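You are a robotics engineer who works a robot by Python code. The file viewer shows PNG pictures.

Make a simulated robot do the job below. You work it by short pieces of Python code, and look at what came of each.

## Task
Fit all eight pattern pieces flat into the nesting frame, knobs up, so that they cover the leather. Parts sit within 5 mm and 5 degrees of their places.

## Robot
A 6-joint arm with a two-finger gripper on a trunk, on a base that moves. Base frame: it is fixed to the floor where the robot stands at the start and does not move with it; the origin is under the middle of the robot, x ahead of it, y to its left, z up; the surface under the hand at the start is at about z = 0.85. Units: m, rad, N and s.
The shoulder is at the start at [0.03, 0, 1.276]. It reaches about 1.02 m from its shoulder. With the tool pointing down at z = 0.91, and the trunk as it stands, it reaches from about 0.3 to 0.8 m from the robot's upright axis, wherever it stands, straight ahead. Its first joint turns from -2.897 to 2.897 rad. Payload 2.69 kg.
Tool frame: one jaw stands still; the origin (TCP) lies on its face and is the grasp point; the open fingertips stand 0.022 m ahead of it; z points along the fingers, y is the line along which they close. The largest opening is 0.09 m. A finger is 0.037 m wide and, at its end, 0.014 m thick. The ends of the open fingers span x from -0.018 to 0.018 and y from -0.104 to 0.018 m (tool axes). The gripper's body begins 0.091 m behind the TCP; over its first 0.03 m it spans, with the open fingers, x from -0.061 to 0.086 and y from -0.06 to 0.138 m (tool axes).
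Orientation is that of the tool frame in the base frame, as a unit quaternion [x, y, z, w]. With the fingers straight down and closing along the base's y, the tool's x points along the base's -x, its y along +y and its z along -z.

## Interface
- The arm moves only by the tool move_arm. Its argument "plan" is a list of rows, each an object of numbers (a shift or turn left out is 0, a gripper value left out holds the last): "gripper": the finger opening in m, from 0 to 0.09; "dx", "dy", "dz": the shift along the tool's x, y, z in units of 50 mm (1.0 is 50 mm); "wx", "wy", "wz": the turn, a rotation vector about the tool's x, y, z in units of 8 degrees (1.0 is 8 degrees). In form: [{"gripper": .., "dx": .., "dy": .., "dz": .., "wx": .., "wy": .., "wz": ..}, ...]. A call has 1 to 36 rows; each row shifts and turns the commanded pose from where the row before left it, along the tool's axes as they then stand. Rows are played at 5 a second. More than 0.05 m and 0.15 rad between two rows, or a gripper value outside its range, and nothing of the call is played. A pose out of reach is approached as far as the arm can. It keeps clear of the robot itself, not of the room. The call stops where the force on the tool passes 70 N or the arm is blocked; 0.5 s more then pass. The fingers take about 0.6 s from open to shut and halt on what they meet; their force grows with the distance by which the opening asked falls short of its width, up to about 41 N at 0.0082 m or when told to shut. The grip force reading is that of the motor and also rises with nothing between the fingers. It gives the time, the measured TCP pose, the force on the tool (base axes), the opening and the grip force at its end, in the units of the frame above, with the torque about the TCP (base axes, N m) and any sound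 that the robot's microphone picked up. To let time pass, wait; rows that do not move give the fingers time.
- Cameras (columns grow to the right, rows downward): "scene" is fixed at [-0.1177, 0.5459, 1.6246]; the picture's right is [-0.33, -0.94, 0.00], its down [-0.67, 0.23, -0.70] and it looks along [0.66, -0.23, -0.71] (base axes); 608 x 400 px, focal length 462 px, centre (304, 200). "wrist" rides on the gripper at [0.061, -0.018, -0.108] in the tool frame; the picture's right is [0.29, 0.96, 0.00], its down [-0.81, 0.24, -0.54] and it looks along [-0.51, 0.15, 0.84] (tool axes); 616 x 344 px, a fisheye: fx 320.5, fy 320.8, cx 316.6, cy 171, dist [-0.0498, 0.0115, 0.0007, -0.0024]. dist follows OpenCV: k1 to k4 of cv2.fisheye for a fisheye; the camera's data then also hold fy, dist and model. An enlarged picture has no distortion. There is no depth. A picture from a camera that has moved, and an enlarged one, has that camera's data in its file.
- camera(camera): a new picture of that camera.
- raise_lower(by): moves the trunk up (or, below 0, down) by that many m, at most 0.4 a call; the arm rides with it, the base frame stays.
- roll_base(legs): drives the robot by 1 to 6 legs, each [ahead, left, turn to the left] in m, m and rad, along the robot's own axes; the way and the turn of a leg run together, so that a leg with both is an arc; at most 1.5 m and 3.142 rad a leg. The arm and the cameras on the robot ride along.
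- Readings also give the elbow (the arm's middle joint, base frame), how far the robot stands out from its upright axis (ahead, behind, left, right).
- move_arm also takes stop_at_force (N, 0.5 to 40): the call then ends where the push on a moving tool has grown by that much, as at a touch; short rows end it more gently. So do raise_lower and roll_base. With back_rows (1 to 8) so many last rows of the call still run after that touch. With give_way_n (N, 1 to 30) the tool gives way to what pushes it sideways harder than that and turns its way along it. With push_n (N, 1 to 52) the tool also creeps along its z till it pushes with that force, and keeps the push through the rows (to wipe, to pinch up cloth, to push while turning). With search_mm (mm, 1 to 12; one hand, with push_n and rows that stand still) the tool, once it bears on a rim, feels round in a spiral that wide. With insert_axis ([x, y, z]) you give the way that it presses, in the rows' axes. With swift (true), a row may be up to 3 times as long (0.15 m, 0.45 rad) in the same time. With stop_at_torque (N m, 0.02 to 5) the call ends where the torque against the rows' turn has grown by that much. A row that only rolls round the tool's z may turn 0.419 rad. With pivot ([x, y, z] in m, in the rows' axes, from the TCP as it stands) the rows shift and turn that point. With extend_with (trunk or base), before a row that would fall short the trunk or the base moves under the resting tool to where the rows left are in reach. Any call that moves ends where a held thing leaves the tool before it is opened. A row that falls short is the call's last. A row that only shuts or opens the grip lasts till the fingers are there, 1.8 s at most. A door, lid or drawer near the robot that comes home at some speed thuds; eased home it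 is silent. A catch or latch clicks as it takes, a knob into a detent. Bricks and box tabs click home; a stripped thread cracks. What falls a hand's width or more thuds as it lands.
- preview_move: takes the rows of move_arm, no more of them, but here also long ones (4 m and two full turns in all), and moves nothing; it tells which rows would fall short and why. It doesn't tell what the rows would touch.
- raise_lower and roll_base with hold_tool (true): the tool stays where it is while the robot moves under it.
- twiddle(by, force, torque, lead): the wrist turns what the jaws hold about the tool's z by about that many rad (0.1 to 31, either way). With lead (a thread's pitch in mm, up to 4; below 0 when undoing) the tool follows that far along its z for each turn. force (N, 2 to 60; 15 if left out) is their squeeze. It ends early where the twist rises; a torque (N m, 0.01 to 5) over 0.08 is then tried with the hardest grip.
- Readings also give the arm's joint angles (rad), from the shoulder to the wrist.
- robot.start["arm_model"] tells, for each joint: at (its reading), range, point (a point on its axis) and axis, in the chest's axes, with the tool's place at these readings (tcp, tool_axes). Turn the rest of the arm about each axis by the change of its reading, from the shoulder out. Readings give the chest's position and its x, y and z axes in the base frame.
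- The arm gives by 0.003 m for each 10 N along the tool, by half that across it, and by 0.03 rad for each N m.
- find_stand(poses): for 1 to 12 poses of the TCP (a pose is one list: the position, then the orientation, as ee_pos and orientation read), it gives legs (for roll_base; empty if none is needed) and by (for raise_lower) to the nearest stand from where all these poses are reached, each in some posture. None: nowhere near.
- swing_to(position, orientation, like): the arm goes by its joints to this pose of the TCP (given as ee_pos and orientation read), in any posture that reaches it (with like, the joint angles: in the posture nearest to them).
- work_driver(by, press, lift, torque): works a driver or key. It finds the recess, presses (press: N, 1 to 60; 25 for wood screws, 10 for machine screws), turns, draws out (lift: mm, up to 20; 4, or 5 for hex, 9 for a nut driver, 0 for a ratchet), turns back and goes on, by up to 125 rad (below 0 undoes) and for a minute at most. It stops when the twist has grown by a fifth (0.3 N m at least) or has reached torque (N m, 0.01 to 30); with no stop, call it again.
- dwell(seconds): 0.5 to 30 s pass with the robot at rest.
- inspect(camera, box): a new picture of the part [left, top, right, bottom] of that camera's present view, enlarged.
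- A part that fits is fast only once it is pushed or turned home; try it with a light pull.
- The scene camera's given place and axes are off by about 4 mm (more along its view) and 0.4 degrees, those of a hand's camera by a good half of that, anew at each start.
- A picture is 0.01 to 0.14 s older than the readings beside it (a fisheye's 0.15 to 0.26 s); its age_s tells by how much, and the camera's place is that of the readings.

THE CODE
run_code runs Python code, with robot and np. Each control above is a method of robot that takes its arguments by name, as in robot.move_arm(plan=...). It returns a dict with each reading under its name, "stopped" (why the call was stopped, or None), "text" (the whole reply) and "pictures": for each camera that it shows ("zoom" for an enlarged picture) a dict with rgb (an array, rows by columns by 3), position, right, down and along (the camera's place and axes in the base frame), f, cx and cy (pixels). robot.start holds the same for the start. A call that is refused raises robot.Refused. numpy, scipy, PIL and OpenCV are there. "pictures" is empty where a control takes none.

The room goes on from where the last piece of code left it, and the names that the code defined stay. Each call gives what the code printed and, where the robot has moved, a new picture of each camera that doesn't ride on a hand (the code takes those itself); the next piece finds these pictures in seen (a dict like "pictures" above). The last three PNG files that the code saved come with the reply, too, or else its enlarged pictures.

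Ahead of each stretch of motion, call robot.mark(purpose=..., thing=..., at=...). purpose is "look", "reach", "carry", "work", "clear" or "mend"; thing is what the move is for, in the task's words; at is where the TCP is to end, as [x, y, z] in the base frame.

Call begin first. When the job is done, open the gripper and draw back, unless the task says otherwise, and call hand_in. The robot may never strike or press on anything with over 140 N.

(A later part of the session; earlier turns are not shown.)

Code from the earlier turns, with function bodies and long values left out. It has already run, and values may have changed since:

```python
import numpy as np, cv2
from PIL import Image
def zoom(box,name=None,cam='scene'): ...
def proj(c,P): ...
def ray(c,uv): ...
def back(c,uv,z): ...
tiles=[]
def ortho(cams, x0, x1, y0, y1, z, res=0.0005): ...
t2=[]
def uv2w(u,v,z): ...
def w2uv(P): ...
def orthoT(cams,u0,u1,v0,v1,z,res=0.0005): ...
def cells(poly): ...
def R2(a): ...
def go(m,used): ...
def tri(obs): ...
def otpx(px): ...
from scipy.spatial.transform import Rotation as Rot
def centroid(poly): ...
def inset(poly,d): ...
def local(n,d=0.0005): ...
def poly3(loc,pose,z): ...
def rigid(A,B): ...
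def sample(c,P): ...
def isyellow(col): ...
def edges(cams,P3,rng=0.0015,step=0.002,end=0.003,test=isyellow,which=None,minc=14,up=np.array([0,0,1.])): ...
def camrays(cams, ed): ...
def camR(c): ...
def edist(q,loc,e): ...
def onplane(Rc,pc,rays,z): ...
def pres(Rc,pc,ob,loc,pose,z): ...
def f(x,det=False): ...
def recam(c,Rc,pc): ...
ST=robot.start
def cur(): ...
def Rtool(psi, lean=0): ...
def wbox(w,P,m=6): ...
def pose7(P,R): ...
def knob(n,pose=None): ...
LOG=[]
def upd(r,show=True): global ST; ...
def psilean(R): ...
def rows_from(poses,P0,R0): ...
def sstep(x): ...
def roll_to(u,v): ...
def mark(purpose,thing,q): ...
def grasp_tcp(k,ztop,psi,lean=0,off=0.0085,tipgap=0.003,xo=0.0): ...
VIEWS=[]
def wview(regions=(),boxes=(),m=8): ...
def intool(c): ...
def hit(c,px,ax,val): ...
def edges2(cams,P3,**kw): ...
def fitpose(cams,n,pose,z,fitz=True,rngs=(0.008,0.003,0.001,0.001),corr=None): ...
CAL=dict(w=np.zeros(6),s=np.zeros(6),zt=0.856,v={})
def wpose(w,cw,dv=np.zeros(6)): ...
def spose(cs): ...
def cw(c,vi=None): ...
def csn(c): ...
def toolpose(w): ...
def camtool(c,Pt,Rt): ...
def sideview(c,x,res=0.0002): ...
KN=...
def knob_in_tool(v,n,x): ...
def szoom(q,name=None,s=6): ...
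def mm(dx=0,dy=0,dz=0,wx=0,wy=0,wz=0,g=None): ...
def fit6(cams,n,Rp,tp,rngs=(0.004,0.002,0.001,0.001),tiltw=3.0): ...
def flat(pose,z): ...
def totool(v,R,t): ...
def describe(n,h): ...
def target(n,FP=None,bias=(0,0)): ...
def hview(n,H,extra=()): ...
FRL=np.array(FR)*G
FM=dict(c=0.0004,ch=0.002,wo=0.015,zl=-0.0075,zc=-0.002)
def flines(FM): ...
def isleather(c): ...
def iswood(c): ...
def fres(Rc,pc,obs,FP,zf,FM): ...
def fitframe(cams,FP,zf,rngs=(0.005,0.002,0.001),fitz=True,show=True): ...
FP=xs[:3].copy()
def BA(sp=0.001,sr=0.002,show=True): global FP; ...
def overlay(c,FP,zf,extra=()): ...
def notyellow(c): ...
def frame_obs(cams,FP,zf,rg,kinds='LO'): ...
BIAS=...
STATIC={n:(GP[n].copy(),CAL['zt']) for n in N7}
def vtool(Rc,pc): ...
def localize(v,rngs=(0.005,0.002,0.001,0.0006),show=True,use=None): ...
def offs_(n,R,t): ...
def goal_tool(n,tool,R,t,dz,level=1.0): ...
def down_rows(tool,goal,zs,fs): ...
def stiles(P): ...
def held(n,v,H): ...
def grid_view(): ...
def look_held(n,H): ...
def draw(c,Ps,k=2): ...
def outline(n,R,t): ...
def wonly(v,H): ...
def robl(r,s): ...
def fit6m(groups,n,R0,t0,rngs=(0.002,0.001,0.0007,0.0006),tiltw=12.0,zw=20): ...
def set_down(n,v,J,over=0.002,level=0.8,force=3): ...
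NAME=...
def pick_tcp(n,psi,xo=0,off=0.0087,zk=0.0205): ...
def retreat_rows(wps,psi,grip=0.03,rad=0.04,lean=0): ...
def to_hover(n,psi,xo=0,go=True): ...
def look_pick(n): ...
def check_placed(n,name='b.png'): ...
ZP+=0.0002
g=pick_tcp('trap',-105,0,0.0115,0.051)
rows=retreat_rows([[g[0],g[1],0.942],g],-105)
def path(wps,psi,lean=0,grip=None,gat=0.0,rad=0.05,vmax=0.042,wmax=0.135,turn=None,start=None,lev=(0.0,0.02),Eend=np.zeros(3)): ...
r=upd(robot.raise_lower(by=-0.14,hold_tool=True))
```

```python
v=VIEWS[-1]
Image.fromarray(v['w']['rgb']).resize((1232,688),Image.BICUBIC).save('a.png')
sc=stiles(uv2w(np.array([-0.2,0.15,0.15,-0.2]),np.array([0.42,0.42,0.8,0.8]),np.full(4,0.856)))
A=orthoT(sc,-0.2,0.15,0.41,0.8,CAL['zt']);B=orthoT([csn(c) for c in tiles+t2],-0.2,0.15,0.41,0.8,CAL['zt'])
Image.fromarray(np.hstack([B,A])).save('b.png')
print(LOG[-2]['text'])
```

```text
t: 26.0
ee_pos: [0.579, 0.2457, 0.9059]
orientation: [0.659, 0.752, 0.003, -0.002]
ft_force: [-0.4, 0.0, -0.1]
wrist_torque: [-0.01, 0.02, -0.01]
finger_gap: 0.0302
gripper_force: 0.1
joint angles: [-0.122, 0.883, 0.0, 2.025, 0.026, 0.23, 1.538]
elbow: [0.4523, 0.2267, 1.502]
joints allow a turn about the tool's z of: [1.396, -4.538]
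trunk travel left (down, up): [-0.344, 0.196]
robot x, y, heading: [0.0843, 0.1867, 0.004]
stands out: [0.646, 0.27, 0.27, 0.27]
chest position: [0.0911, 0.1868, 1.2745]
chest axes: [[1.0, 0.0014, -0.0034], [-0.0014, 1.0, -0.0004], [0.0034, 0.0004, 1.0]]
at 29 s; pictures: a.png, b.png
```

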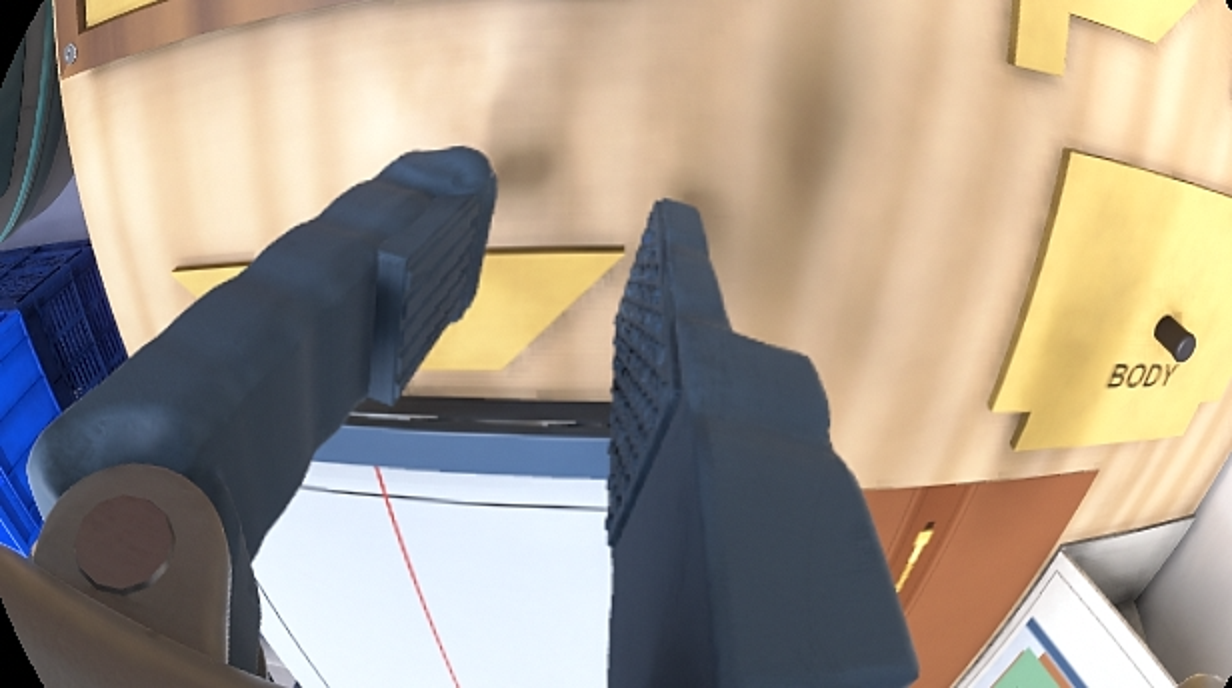

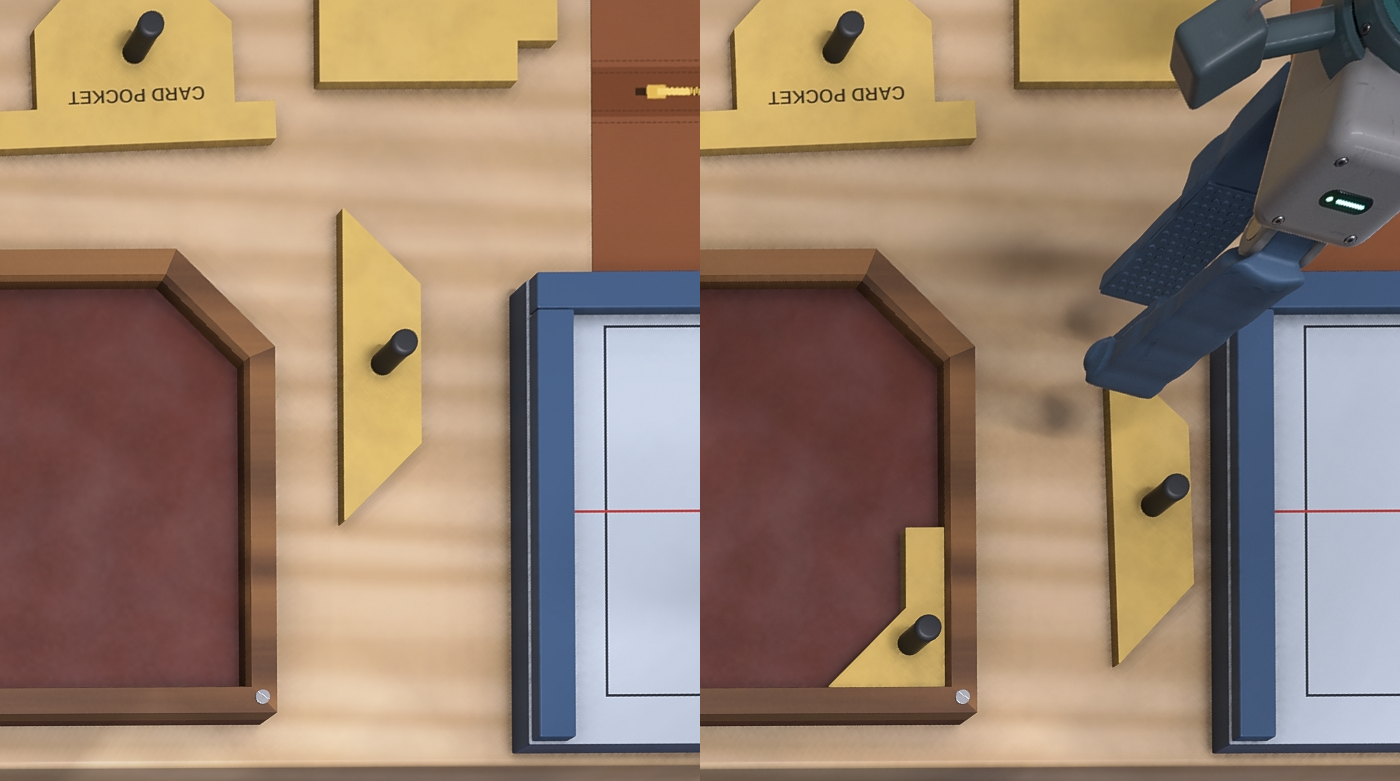

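```python
def survey(ns,rngs=(0.004,0.002,0.001)):
    for n in ns:
        ps,z=STATIC[n];sc=stiles(poly3(local(n),ps,z));o=fitpose(sc,n,ps,z,False,rngs=rngs)
        if o is None: print(n,'NOT SEEN');continue
        print(n,'moved',((o[0][:2]-ps[:2])*1000).round(1),np.degrees(o[0][2]-ps[2]).round(2),round(o[2],3),o[3])
g0=STATIC['trap'][0]+[0.035,-0.0705,0.03]
o=fitpose(sc,'trap',g0,CAL['zt'],False,rngs=(0.003,0.0015,0.001));print(o[0],o[2],o[3],knob('trap',o[0][:3]))
STATIC['trap']=(o[0][:3].copy(),CAL['zt'])
survey(['body','flap','card','ell','strip','tri'])
g=pick_tcp('trap',-100,-0.001,0.0115,0.051);mark('reach',NAME['trap'],pick_tcp('trap',-100,-0.001))
r=upd(robot.move_arm(plan=path([g],-100)))
def grid_view():
    bs=[[x,y,x+103,y+86] for y in (0,86,172,258) for x in (0,103,205,308,410,513) if not (y==258 and x in (0,308,513)) and not (y==0 and x in (0,513))]+[[40,20,110,90],[510,20,585,90]]
    v=wview([],bs);v['cams']=[c for c in v['cams'] if c['f']>300];return v
v,H=look_pick('trap');print([int(c['f']) for c in v['cams']])
```

```text
[0.0237 0.5475 0.0345 0.8562] 0.034754634670640674 [24 33  9 65] [0.0259 0.5476]
body moved [-0.2  0.1] 0.01 0.047 [36  0  0 45  6  6 46 76]
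flap moved [0. 0.] 0.01 0.081 [26 25 16 25 26 56]
card moved [ 0.1 -0. ] -0.03 0.085 [66  6  7 17 25  3 25 17  6  6]
ell moved [ 0. -0.] -0.02 0.094 [66 36  6 25 36 16]
strip moved [-0. -0.] -0.03 0.075 [46  6 40  6]
tri moved [-0.  0.] 0.03 0.033 [24 11 15]
stop None t 30.4 uvz [0.0288 0.5599 0.9065] psi -100.28 lean 0.14 roll -0.18 gap 0.0302 gf 0.0 F [-1.1, -0.3, -0.4] T [-0.01, -0.02, -0.02] {}
trap knob [ 2.84 -9.73 50.31] tilt [-0.17 -0.25] yaw 167.46 rms 0.035 [ 9 20 24 75]
[0.0204 0.5504 0.0374 0.8562] [0.0237 0.5475 0.0345]
[1070, 1590, 1641, 1170, 642, 1291, 1763, 1804, 1388, 751, 638, 1286, 1760, 1802, 1384, 747, 1063, 1584, 1163, 945, 973]
at 30 s; pictures: scene, a.png
```

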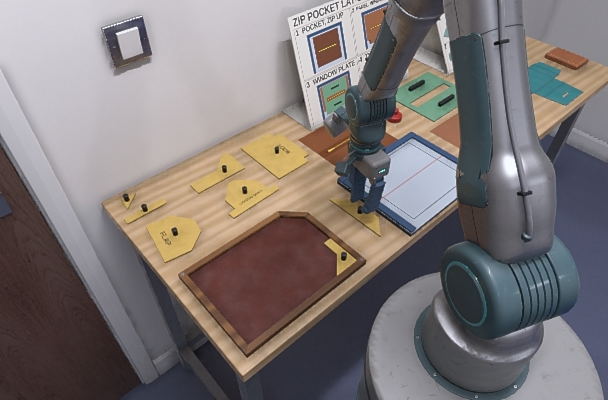

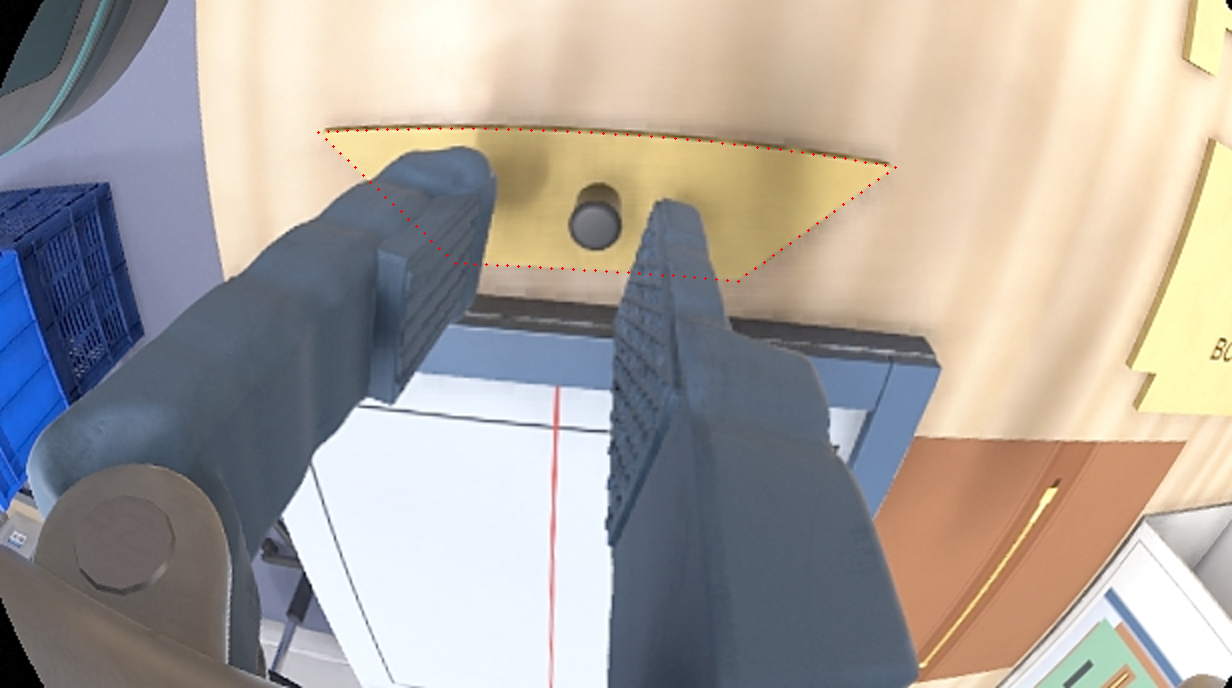

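```python
def kn_(n,H): return (H[1]+H[0].apply(np.r_[KN[n],0]))*1000
def look_hand(n,H,rngs=(0.003,0.0015,0.0008,0.0006),tiltw=10):
    v=grid_view();H=fit6([intool(c) for c in v['cams']],n,*H[:2],rngs=rngs,tiltw=tiltw);describe(n,H)
    Image.fromarray(draw(intool(v['w']),[outline(n,*H[:2])])).save('a.png');return v,H
def descend(n,H,xo=0,yk=-8.8,zk=20.5):
    k=kn_(n,H);D=k[2]-zk
    ks=[k+[(xo-k[0])*0.6,(-11-k[1])*0.6,-3],[xo,-11,k[2]-7.5]]+[[xo,-11,z_] for z_ in np.linspace(k[2]-7.5,zk+8,4)[1:]]+[[xo,-9.9,zk+4.2],[xo,yk-0.3,zk+1.6],[xo,yk,zk]]
    rows=[];a=k
    for b in ks: rows.append(mm(*(a-np.array(b))));a=np.array(b)
    r=upd(robot.move_arm(plan=rows,stop_at_force=4))
    return r,(H[0],H[1]+(a-k)/1000)
def grip(): return upd(robot.move_arm(plan=[mm(g=0.017),mm(g=0.007),mm()]))
def take(n,H,xo=0):
    r,H=descend(n,H,xo);v,H=look_hand(n,H,tiltw=100);k=kn_(n,H)
    assert abs(k[0]-xo)<2 and -10.3<k[1] and k[2]<21.4,k
    grip();v,H=look_hand(n,H);return v,H
v,H=take('trap',H,-1)
```

```text
stop stopped in row 8: the force on the tool changed by as much as was asked; the commanded pose now lies on the row's line, as far along as the tool got t 32.8 uvz [0.0222 0.5592 0.8765] psi -100.28 lean 0.22 roll -0.27 gap 0.0302 gf 0.0 F [0.5, -1.0, 1.1] T [0.02, 0.02, 0.03] {}
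trap knob [-1.82 -9.01 19.95] tilt [-0.15 -0.25] yaw 167.48 rms 0.038 [ 5 20 22 50]
stop None t 34.4 uvz [0.0224 0.5596 0.8767] psi -100.12 lean -0.00 roll 0.00 gap 0.0116 gf 23.9 F [0.3, 0.2, 3.1] T [0.05, -0.17, 0.02] {}
trap knob [-2.11 -6.65 19.96] tilt [-0.22  0.43] yaw 166.33 rms 0.043 [ 9  7 23 51]
at 34 s; pictures: scene, a.png
```

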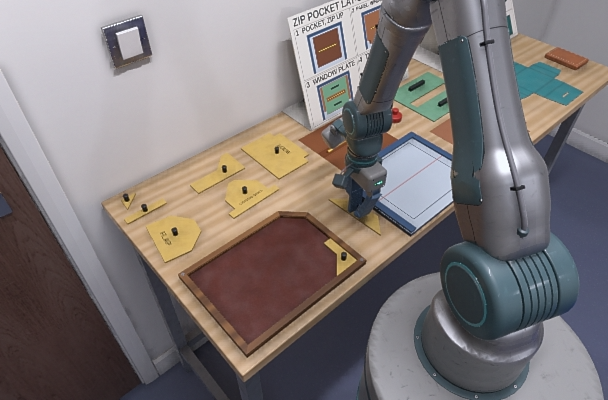

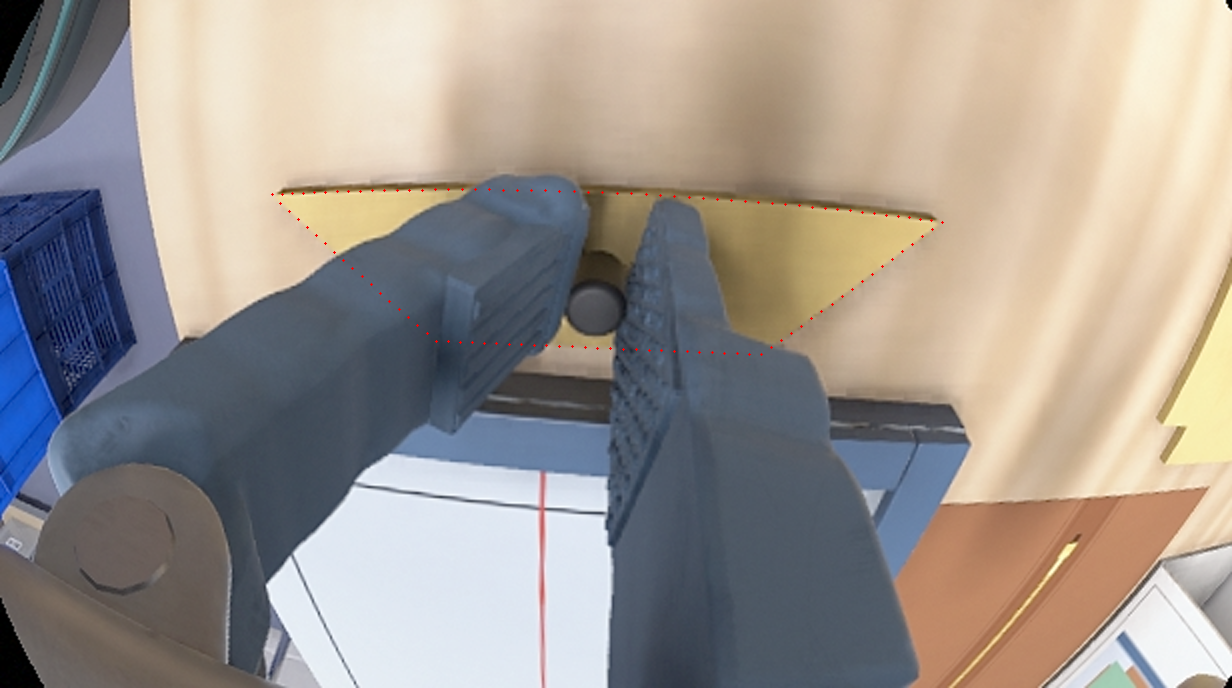

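```python
def carry(n,H,psi_near,dz=0.015,zc=0.94,go=True,via=(),t0=0.028):
    Rg,tg=flat(target(n,bias=BIAS[n]),ZP+dz);psi=psilean(Rg*H[0].inv())[0];psi+=360*round((psi_near-psi)/360)
    g=w2uv(tg+Rg.apply(np.r_[KN[n],0])-Rtool(psi).apply(kn_(n,H)/1000));q=w2uv(cur()[0])
    mark('carry',NAME[n],g-[0,0,dz])
    rows=path([[q[0],q[1],zc]]+list(via)+[[g[0],g[1],zc],g],psi,rad=0.035,turn=(t0,0.022),lev=(0.008,0.03))
    t=robot.preview_move(plan=rows[:36])['text'];print(len(rows),t,g,psi);assert t=='every row is in reach' and len(rows)<=36
    if go: r=upd(robot.move_arm(plan=rows));print(r['joint angles']);return r
def show_held(n,v,J):
    Image.fromarray(draw(recam(v['w'],*v['pose']),[outline(n,*J[:2]),poly3(inset(FRL,-FM['wo']),FP,CAL['zf'])])).save('a.png')
    z=csn(szoom(w2uv(J[1]),None,3.5));Image.fromarray(draw(z,[outline(n,*J[:2])])).save('b.png')
carry('trap',H,-12)
v,H,J=look_held('trap',H);show_held('trap',v,J)
```

```text
17 every row is in reach [-0.2493  0.4725  0.8965] -13.316730116276773
stop None t 38.2 uvz [-0.2499  0.4729  0.8969] psi -13.58 lean -0.47 roll -0.19 gap 0.0115 gf 23.0 F [-0.3, -0.1, 0.3] T [0.01, -0.05, 0.0] {}
[-0.78, 0.41, 0.0, 2.51, 0.01, 0.227, 0.618]
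loc [0.8 1.3 0.9 3.1 1.2 1.9] C0:0.04(64) O1:0.04(26) C1:0.07(7) T1:0.07(16) L2:0.11(8) O2:0.02(9) C2:0.09(9) T2:0.03(9) L3:0.04(41) O3:0.02(43) C3:0.03(41) T3:0.05(41) L4:0.06(35) O4:0.03(62) C4:0.03(48) T4:0.03(45) card:0.08(61) far:0.24(53)
trap knob [-1.98 -6.46 19.77] tilt [-0.08  0.93] yaw 166.44 rms 0.043 [ 9  7 23 58]
wrist only [-2.9211  1.0149 14.2392] [-0.9893 -0.9897 -0.4995]
both [-2.7395  1.0552 14.3531] [-0.8735 -0.4305 -0.3161] [0.015, 0.021, 'scene-wrist', array([-0.42,  0.07,  0.16])] [[10, 7, 23, 63], [0, 11, 24, 50]]
at 38 s; pictures: scene, a.png, b.png
```

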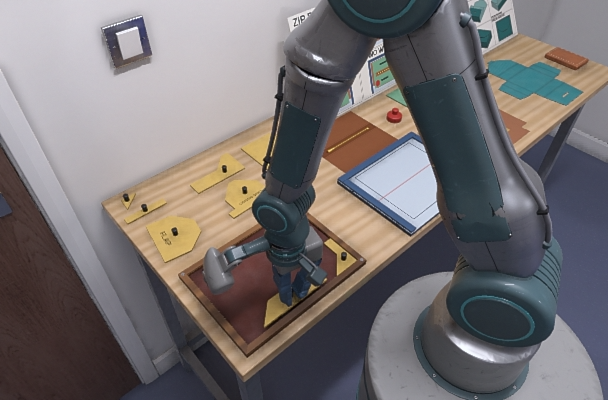

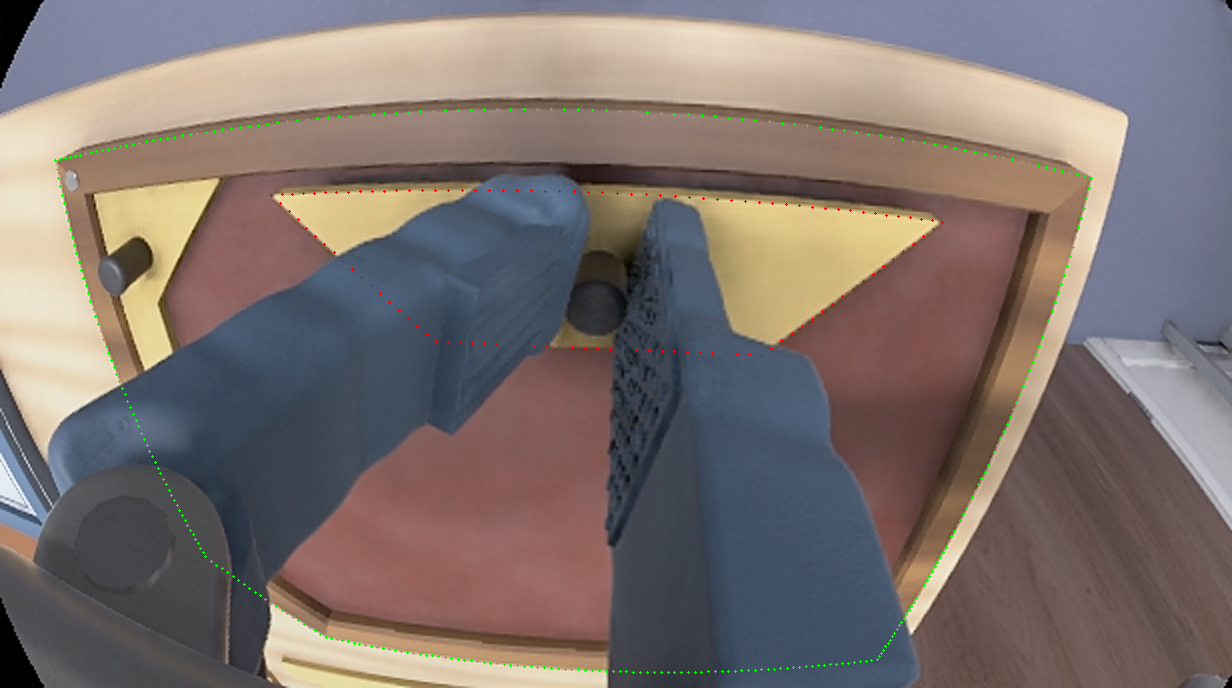

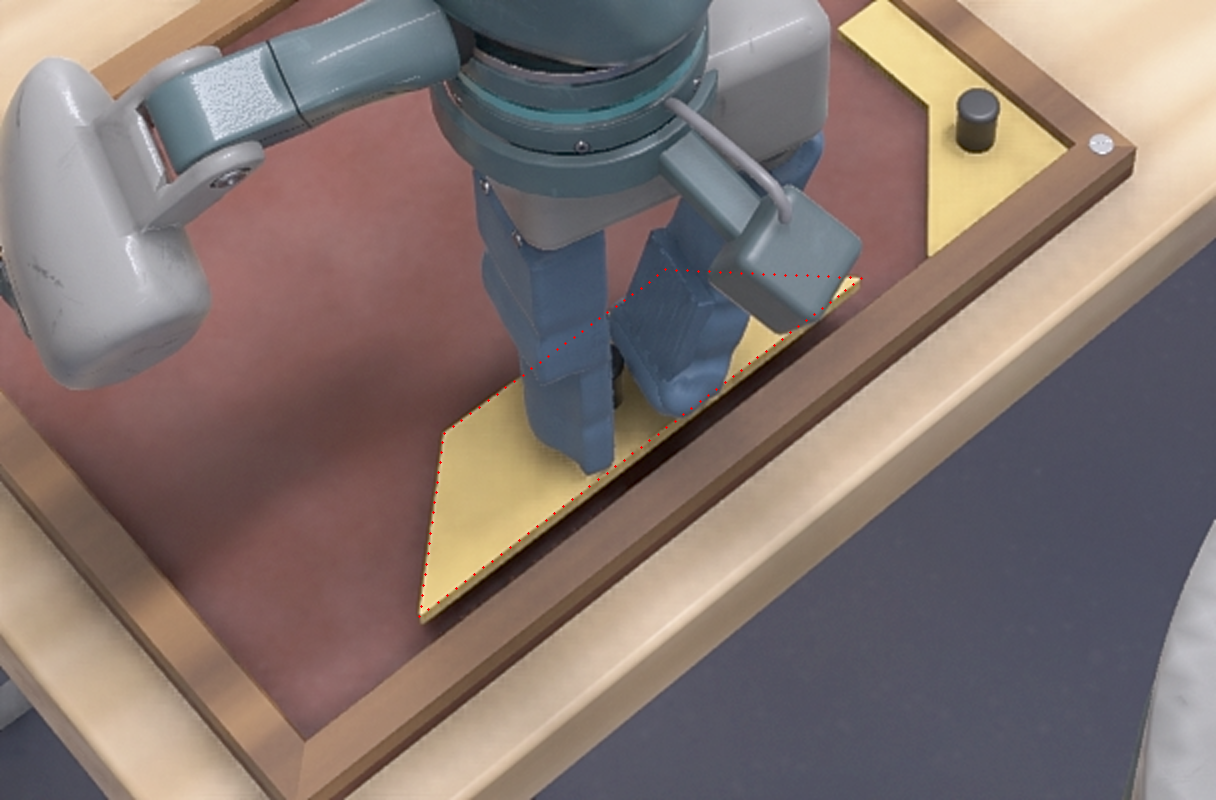

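```python
r=set_down('trap',v,J)
v,H,J=look_held('trap',H);show_held('trap',v,J)
```

```text
stop stopped in row 11: the force on the tool changed by as much as was asked; the commanded pose now lies on the row's line, as far along as the tool got t 41.0 uvz [-0.2463  0.4722  0.8836] psi -13.12 lean 0.27 roll 0.55 gap 0.0115 gf 23.6 F [-0.8, 0.8, 0.3] T [0.02, -0.02, -0.01] {}
loc [2.1 0.6 1.1 0.2 1.3 1.8] C0:0.16(14) O1:0.03(25) C1:0.10(10) T1:0.08(14) L2:0.11(8) O2:0.01(7) C2:0.12(7) T2:0.03(7) L3:0.09(41) O3:0.05(27) C3:0.05(41) T3:0.04(40) L4:0.04(40) O4:0.03(62) C4:0.04(49) T4:0.03(45) card:0.08(28) far:0.14(52)
trap knob [-2.03 -6.37 19.85] tilt [-0.11  1.02] yaw 166.5 rms 0.046 [ 9  7 23 60]
wrist only [-0.7002  0.8593  0.6488] [ 0.0181 -0.6548 -0.0864]
both [-0.3208  0.8434  0.7479] [ 0.0909 -0.0858  0.1096] [0.012, 0.017, 'scene-wrist', array([-0.03, -0.03,  0.13])] [[10, 7, 23, 62], [0, 12, 24, 45]]
at 41 s; pictures: scene, a.png, b.png
```

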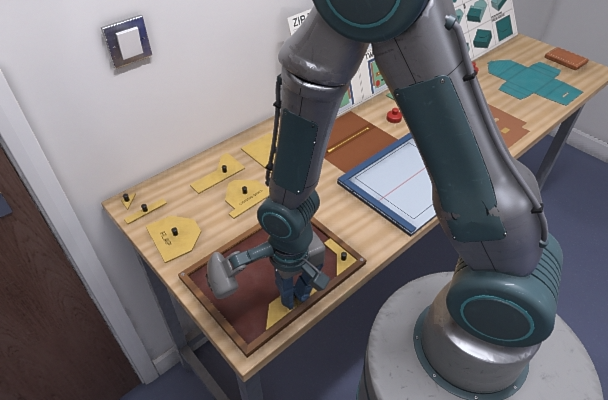

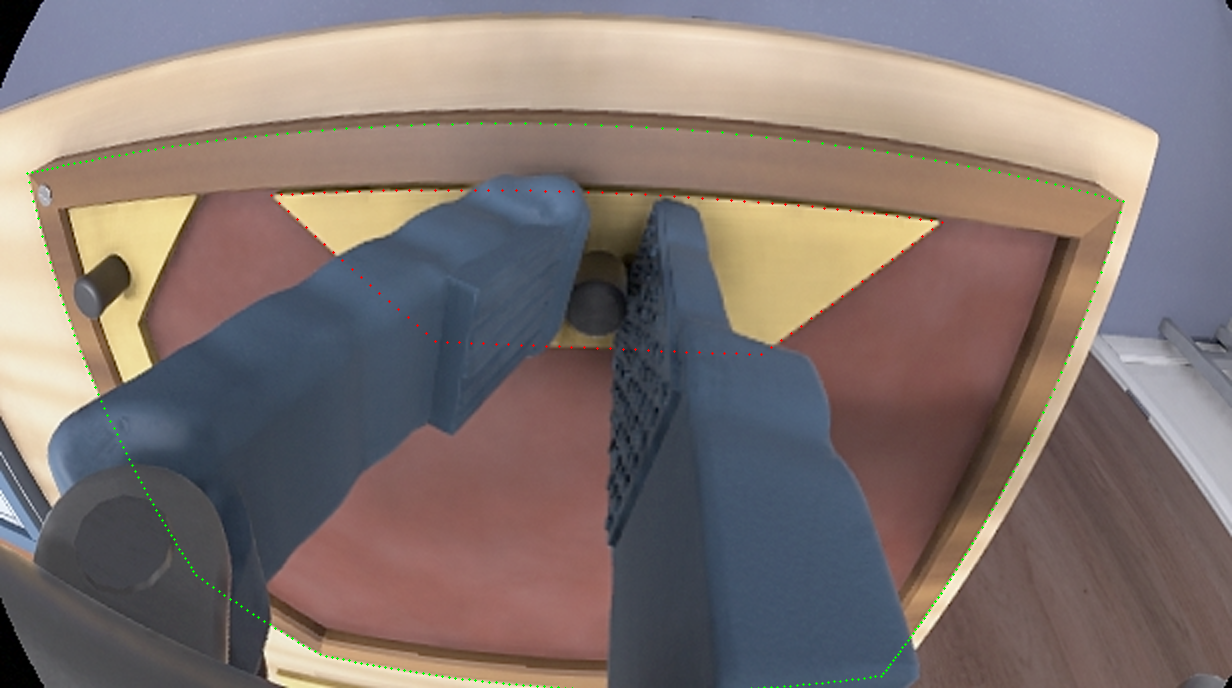

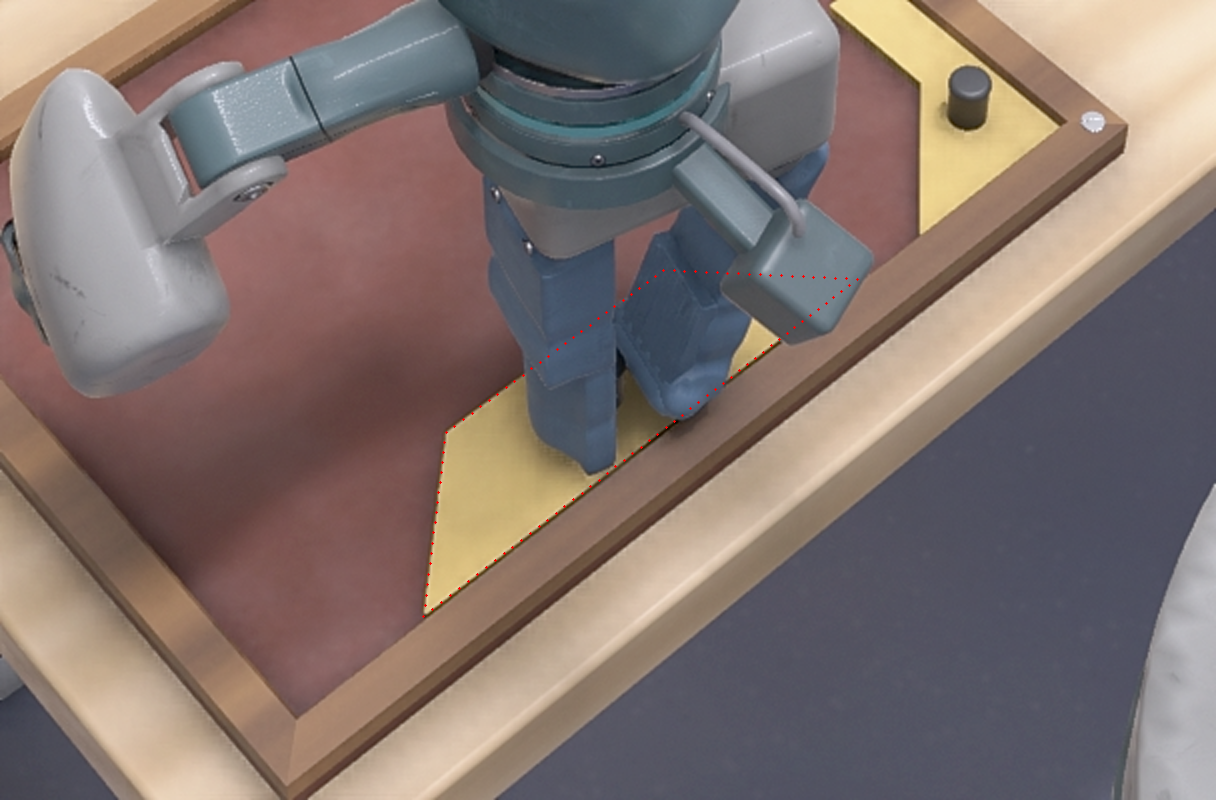

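```python
def release(n,v,J,pre=1.0,dz=0.0003,g=0.019,extra=(0,0)):
    goal=goal_tool(n,v['tool'],*J[:2],dz,level=0);goal=(goal[0]+goal[1].apply([0,pre/1000,0])+uv2w(extra[0]/1000,extra[1]/1000,0),goal[1])
    rows=down_rows(v['tool'],goal,[1],[1]);print(np.array(list(rows[0].values()))*[50,50,50,8,8,8])
    mark('clear',NAME[n],w2uv(cur()[0]))
    return upd(robot.move_arm(plan=rows+[mm(g=g)]))
r=release('trap',v,J)
v,H,J=look_held('trap',H);show_held('trap',v,J)
```

```text
[ 0.735   0.4958  0.4411  0.0005 -0.0007  0.1096]
stop None t 41.9 uvz [-0.2475  0.4713  0.8824] psi -13.01 lean 0.27 roll 0.44 gap 0.0194 gf 0.1 F [0.1, 0.1, 0.2] T [0.02, 0.02, 0.04] {}
loc [ 2.1  0.5  1.1 -0.   1.5  1.8] C0:0.14(6) O1:0.03(24) C1:0.09(12) T1:0.07(14) L2:0.11(9) O2:0.02(8) C2:0.11(8) T2:0.03(9) L3:0.08(41) O3:0.05(28) C3:0.05(41) T3:0.05(41) L4:0.05(39) O4:0.03(61) C4:0.03(48) T4:0.04(46) card:0.08(34) far:0.12(50)
trap knob [-2.27 -7.39 19.81] tilt [-0.17  0.57] yaw 166.42 rms 0.05 [ 7 13 23 58]
wrist only [-0.1327  0.4119  0.6813] [-0.0246 -0.2242  0.0067]
both [0.0651 0.4684 0.6881] [-0.034   0.0458  0.0976] [0.014, 0.015, 'scene-wrist', array([ 0.02,  0.13, -0.05])] [[7, 13, 23, 59], [0, 16, 24, 43]]
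at 42 s; pictures: scene, a.png, b.png
```

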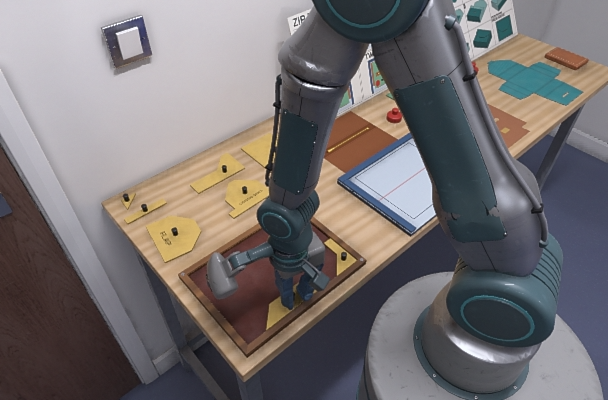

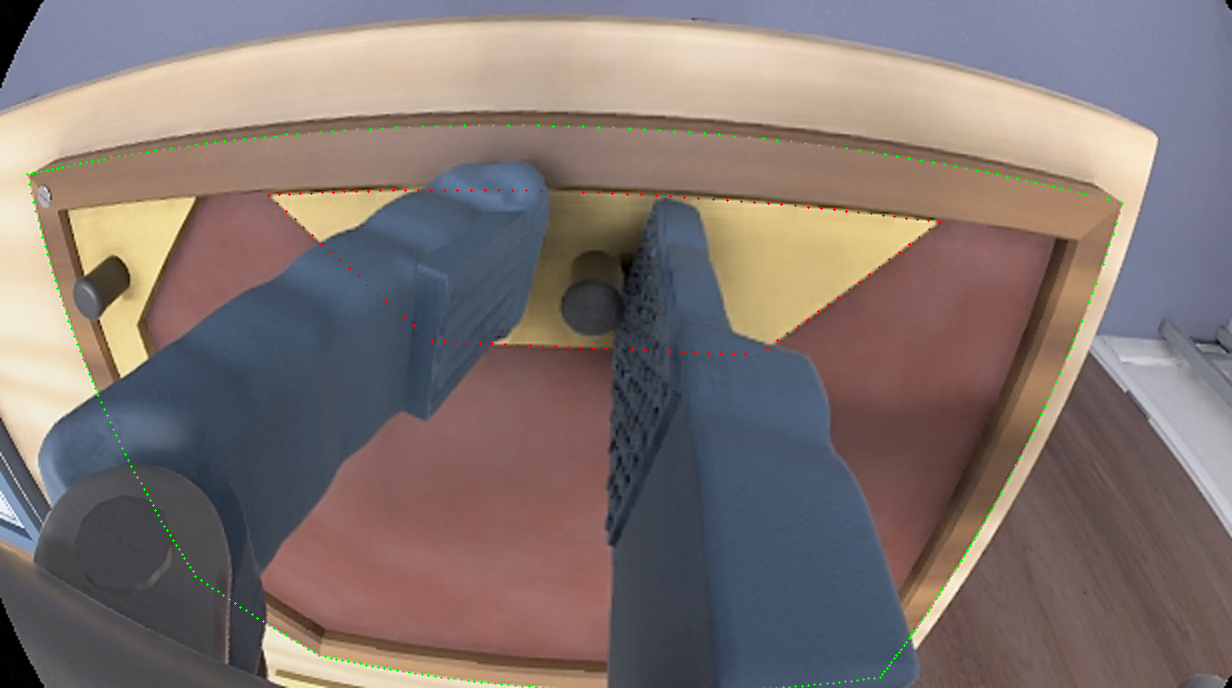

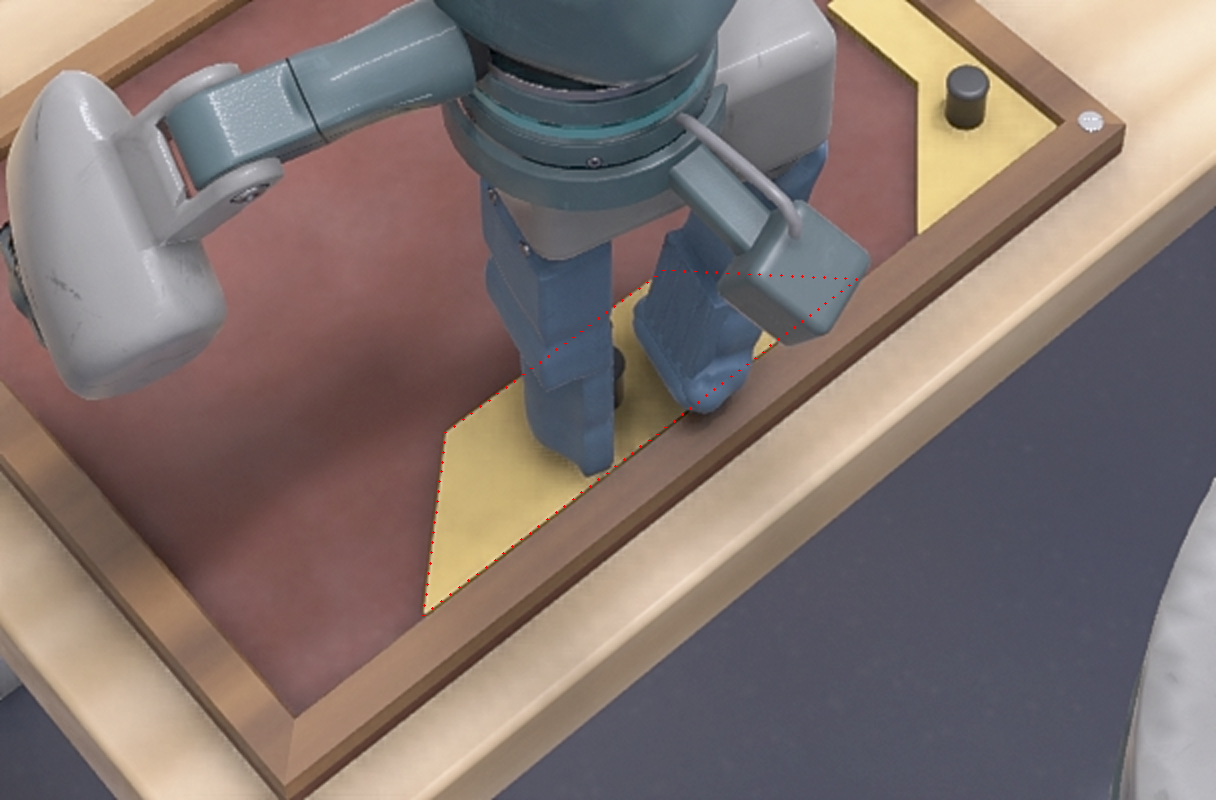

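```python
ZP+=0.0006
r=to_hover('flap',0)
check_placed('far',None);check_placed('trap')
v,H=look_pick('flap')
```

```text
14 every row is in reach [-0.3364  0.7696  0.9072]
stop None t 45.1 uvz [-0.3359  0.7701  0.908 ] psi -0.40 lean 0.16 roll 0.20 gap 0.0297 gf 0.1 F [0.0, 0.2, -0.7] T [0.03, -0.03, -0.03] {}
far placed: off [ 0.78 -0.22] 0.02 0.025 [26 36  6 16 24]
trap placed: off [0.22 0.53] 0.02 0.03 [24 36 24 75]
flap knob [  1.41 -12.97  53.43] tilt [0.08 0.11] yaw -81.87 rms 0.036 [26 25 10  5 20 33]
[-0.3244  0.7696 -0.1461  0.854 ] [-0.3285  0.7702 -0.1515]
at 45 s; pictures: scene, b.png, a.png
```

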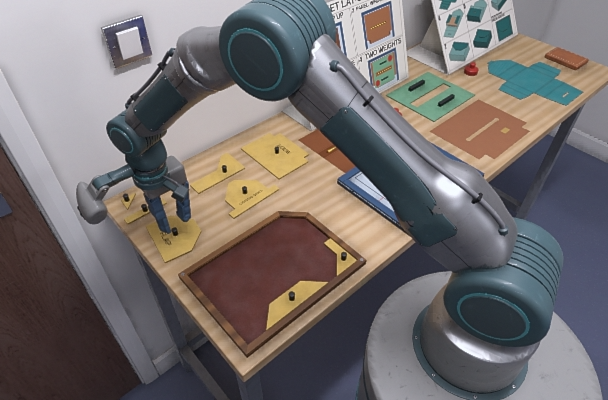

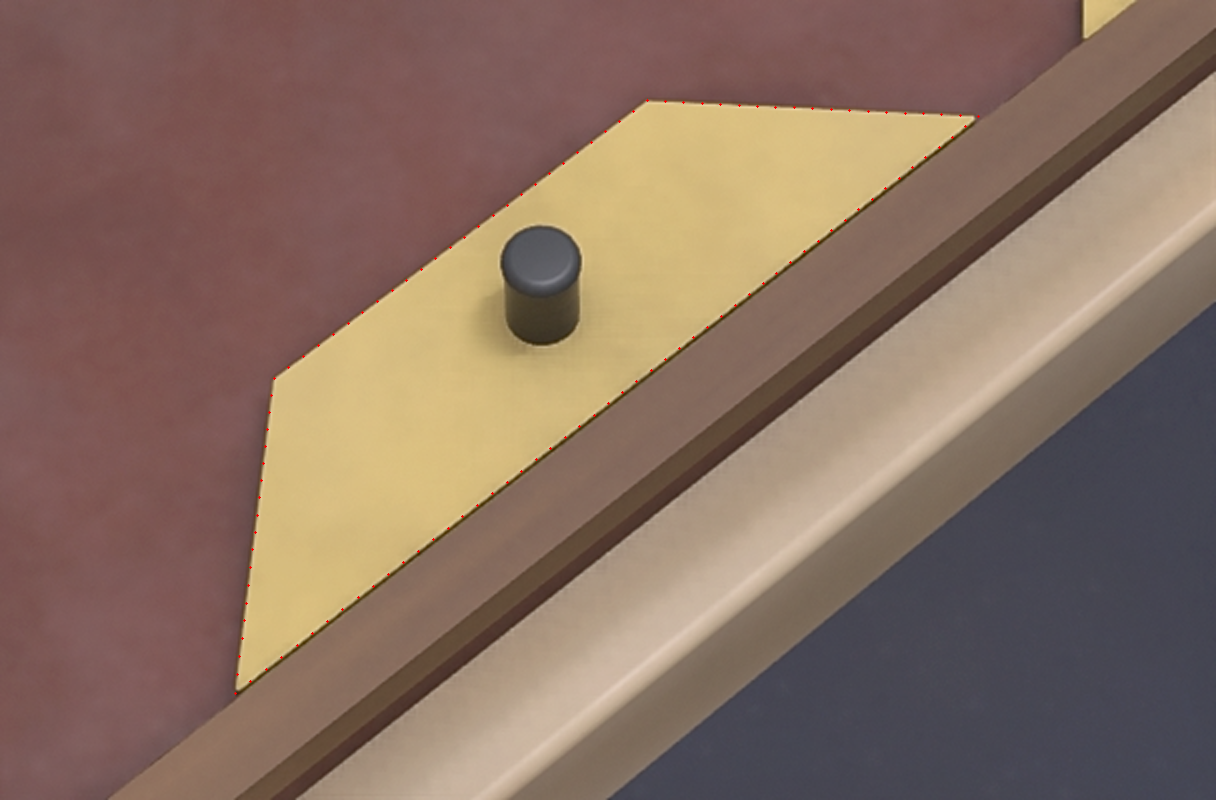

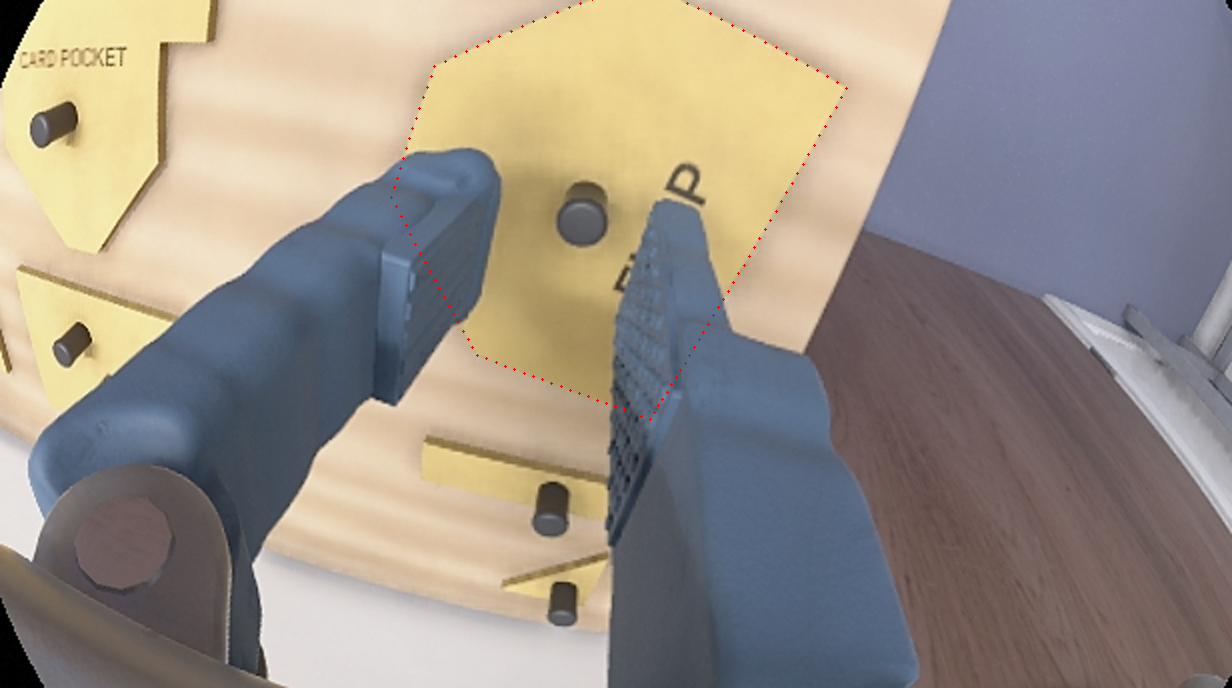

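```python
def take(n,H,xo=0):
    r,H=descend(n,H,xo,yk=-8.3,zk=20.6);v,H=look_hand(n,H,tiltw=100);k=kn_(n,H);globals()['H']=H
    assert abs(k[0]-xo)<2 and -10.0<k[1] and k[2]<21.5,k
    r=grip();v,H=look_hand(n,H);assert 0.010<r['finger_gap']<0.0135 and r['gripper_force']>15
    return v,H
v,H=take('flap',H,0)
carry('flap',H,99)
v,H,J=look_held('flap',H);show_held('flap',v,J)
```

```text
stop stopped in row 8: the force on the tool changed by as much as was asked; the commanded pose now lies on the row's line, as far along as the tool got t 47.5 uvz [-0.331   0.769   0.8772] psi -0.40 lean 0.16 roll 0.20 gap 0.0297 gf 0.1 F [-0.2, 0.9, 0.2] T [0.0, 0.0, 0.0] {}
flap knob [-0.44 -8.89 20.02] tilt [0.17 0.12] yaw -81.89 rms 0.035 [26 24  7 10 18 28]
stop None t 49.5 uvz [-0.3306  0.7699  0.8785] psi -0.40 lean -0.16 roll -0.20 gap 0.0117 gf 23.4 F [-0.1, 1.1, 0.6] T [-0.04, 0.02, -0.02] {}
flap knob [-0.14 -6.79 20.01] tilt [ 0.25 -0.12] yaw -82.12 rms 0.021 [26 23 14  1 17 29]
18 every row is in reach [-0.1416  0.5959  0.8972] 98.22544526219502
stop None t 53.5 uvz [-0.1397  0.5949  0.8935] psi 98.11 lean 0.17 roll -0.30 gap 0.0117 gf 24.5 F [0.4, -0.3, -1.4] T [0.03, 0.01, 0.01] {}
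[-0.414, 0.527, 0.0, 2.234, 0.009, 0.374, -1.695]
loc [0.9 6.  1.  0.9 1.8 2.7] L0:0.20(8) C0:0.05(38) T0:0.06(42) O1:0.03(46) T1:0.02(49) O2:0.08(5) T2:0.04(14) O3:0.03(34) C3:0.05(29) T3:0.03(35) L4:0.05(47) C4:0.03(47) T4:0.08(48) card:0.04(55) trap:0.29(28) strip:0.05(22) far:0.26(64)
flap knob [-0.07 -6.72 19.79] tilt [ 0.08 -0.03] yaw -82.07 rms 0.051 [26 24 12  1 17 29]
wrist only [-2.6726 -4.7566 12.7947] [ 0.1973  0.1439 -0.3455]
both [-2.8834 -4.9118 12.2347] [ 0.0971  0.1991 -0.3474] [0.022, 0.014, 'scene-wrist', array([-0.43, -0.32, -1.  ])] [[26, 24, 12, 1, 17, 28], [19, 0, 7, 25, 26, 48]]
at 54 s; pictures: scene, a.png, b.png
```

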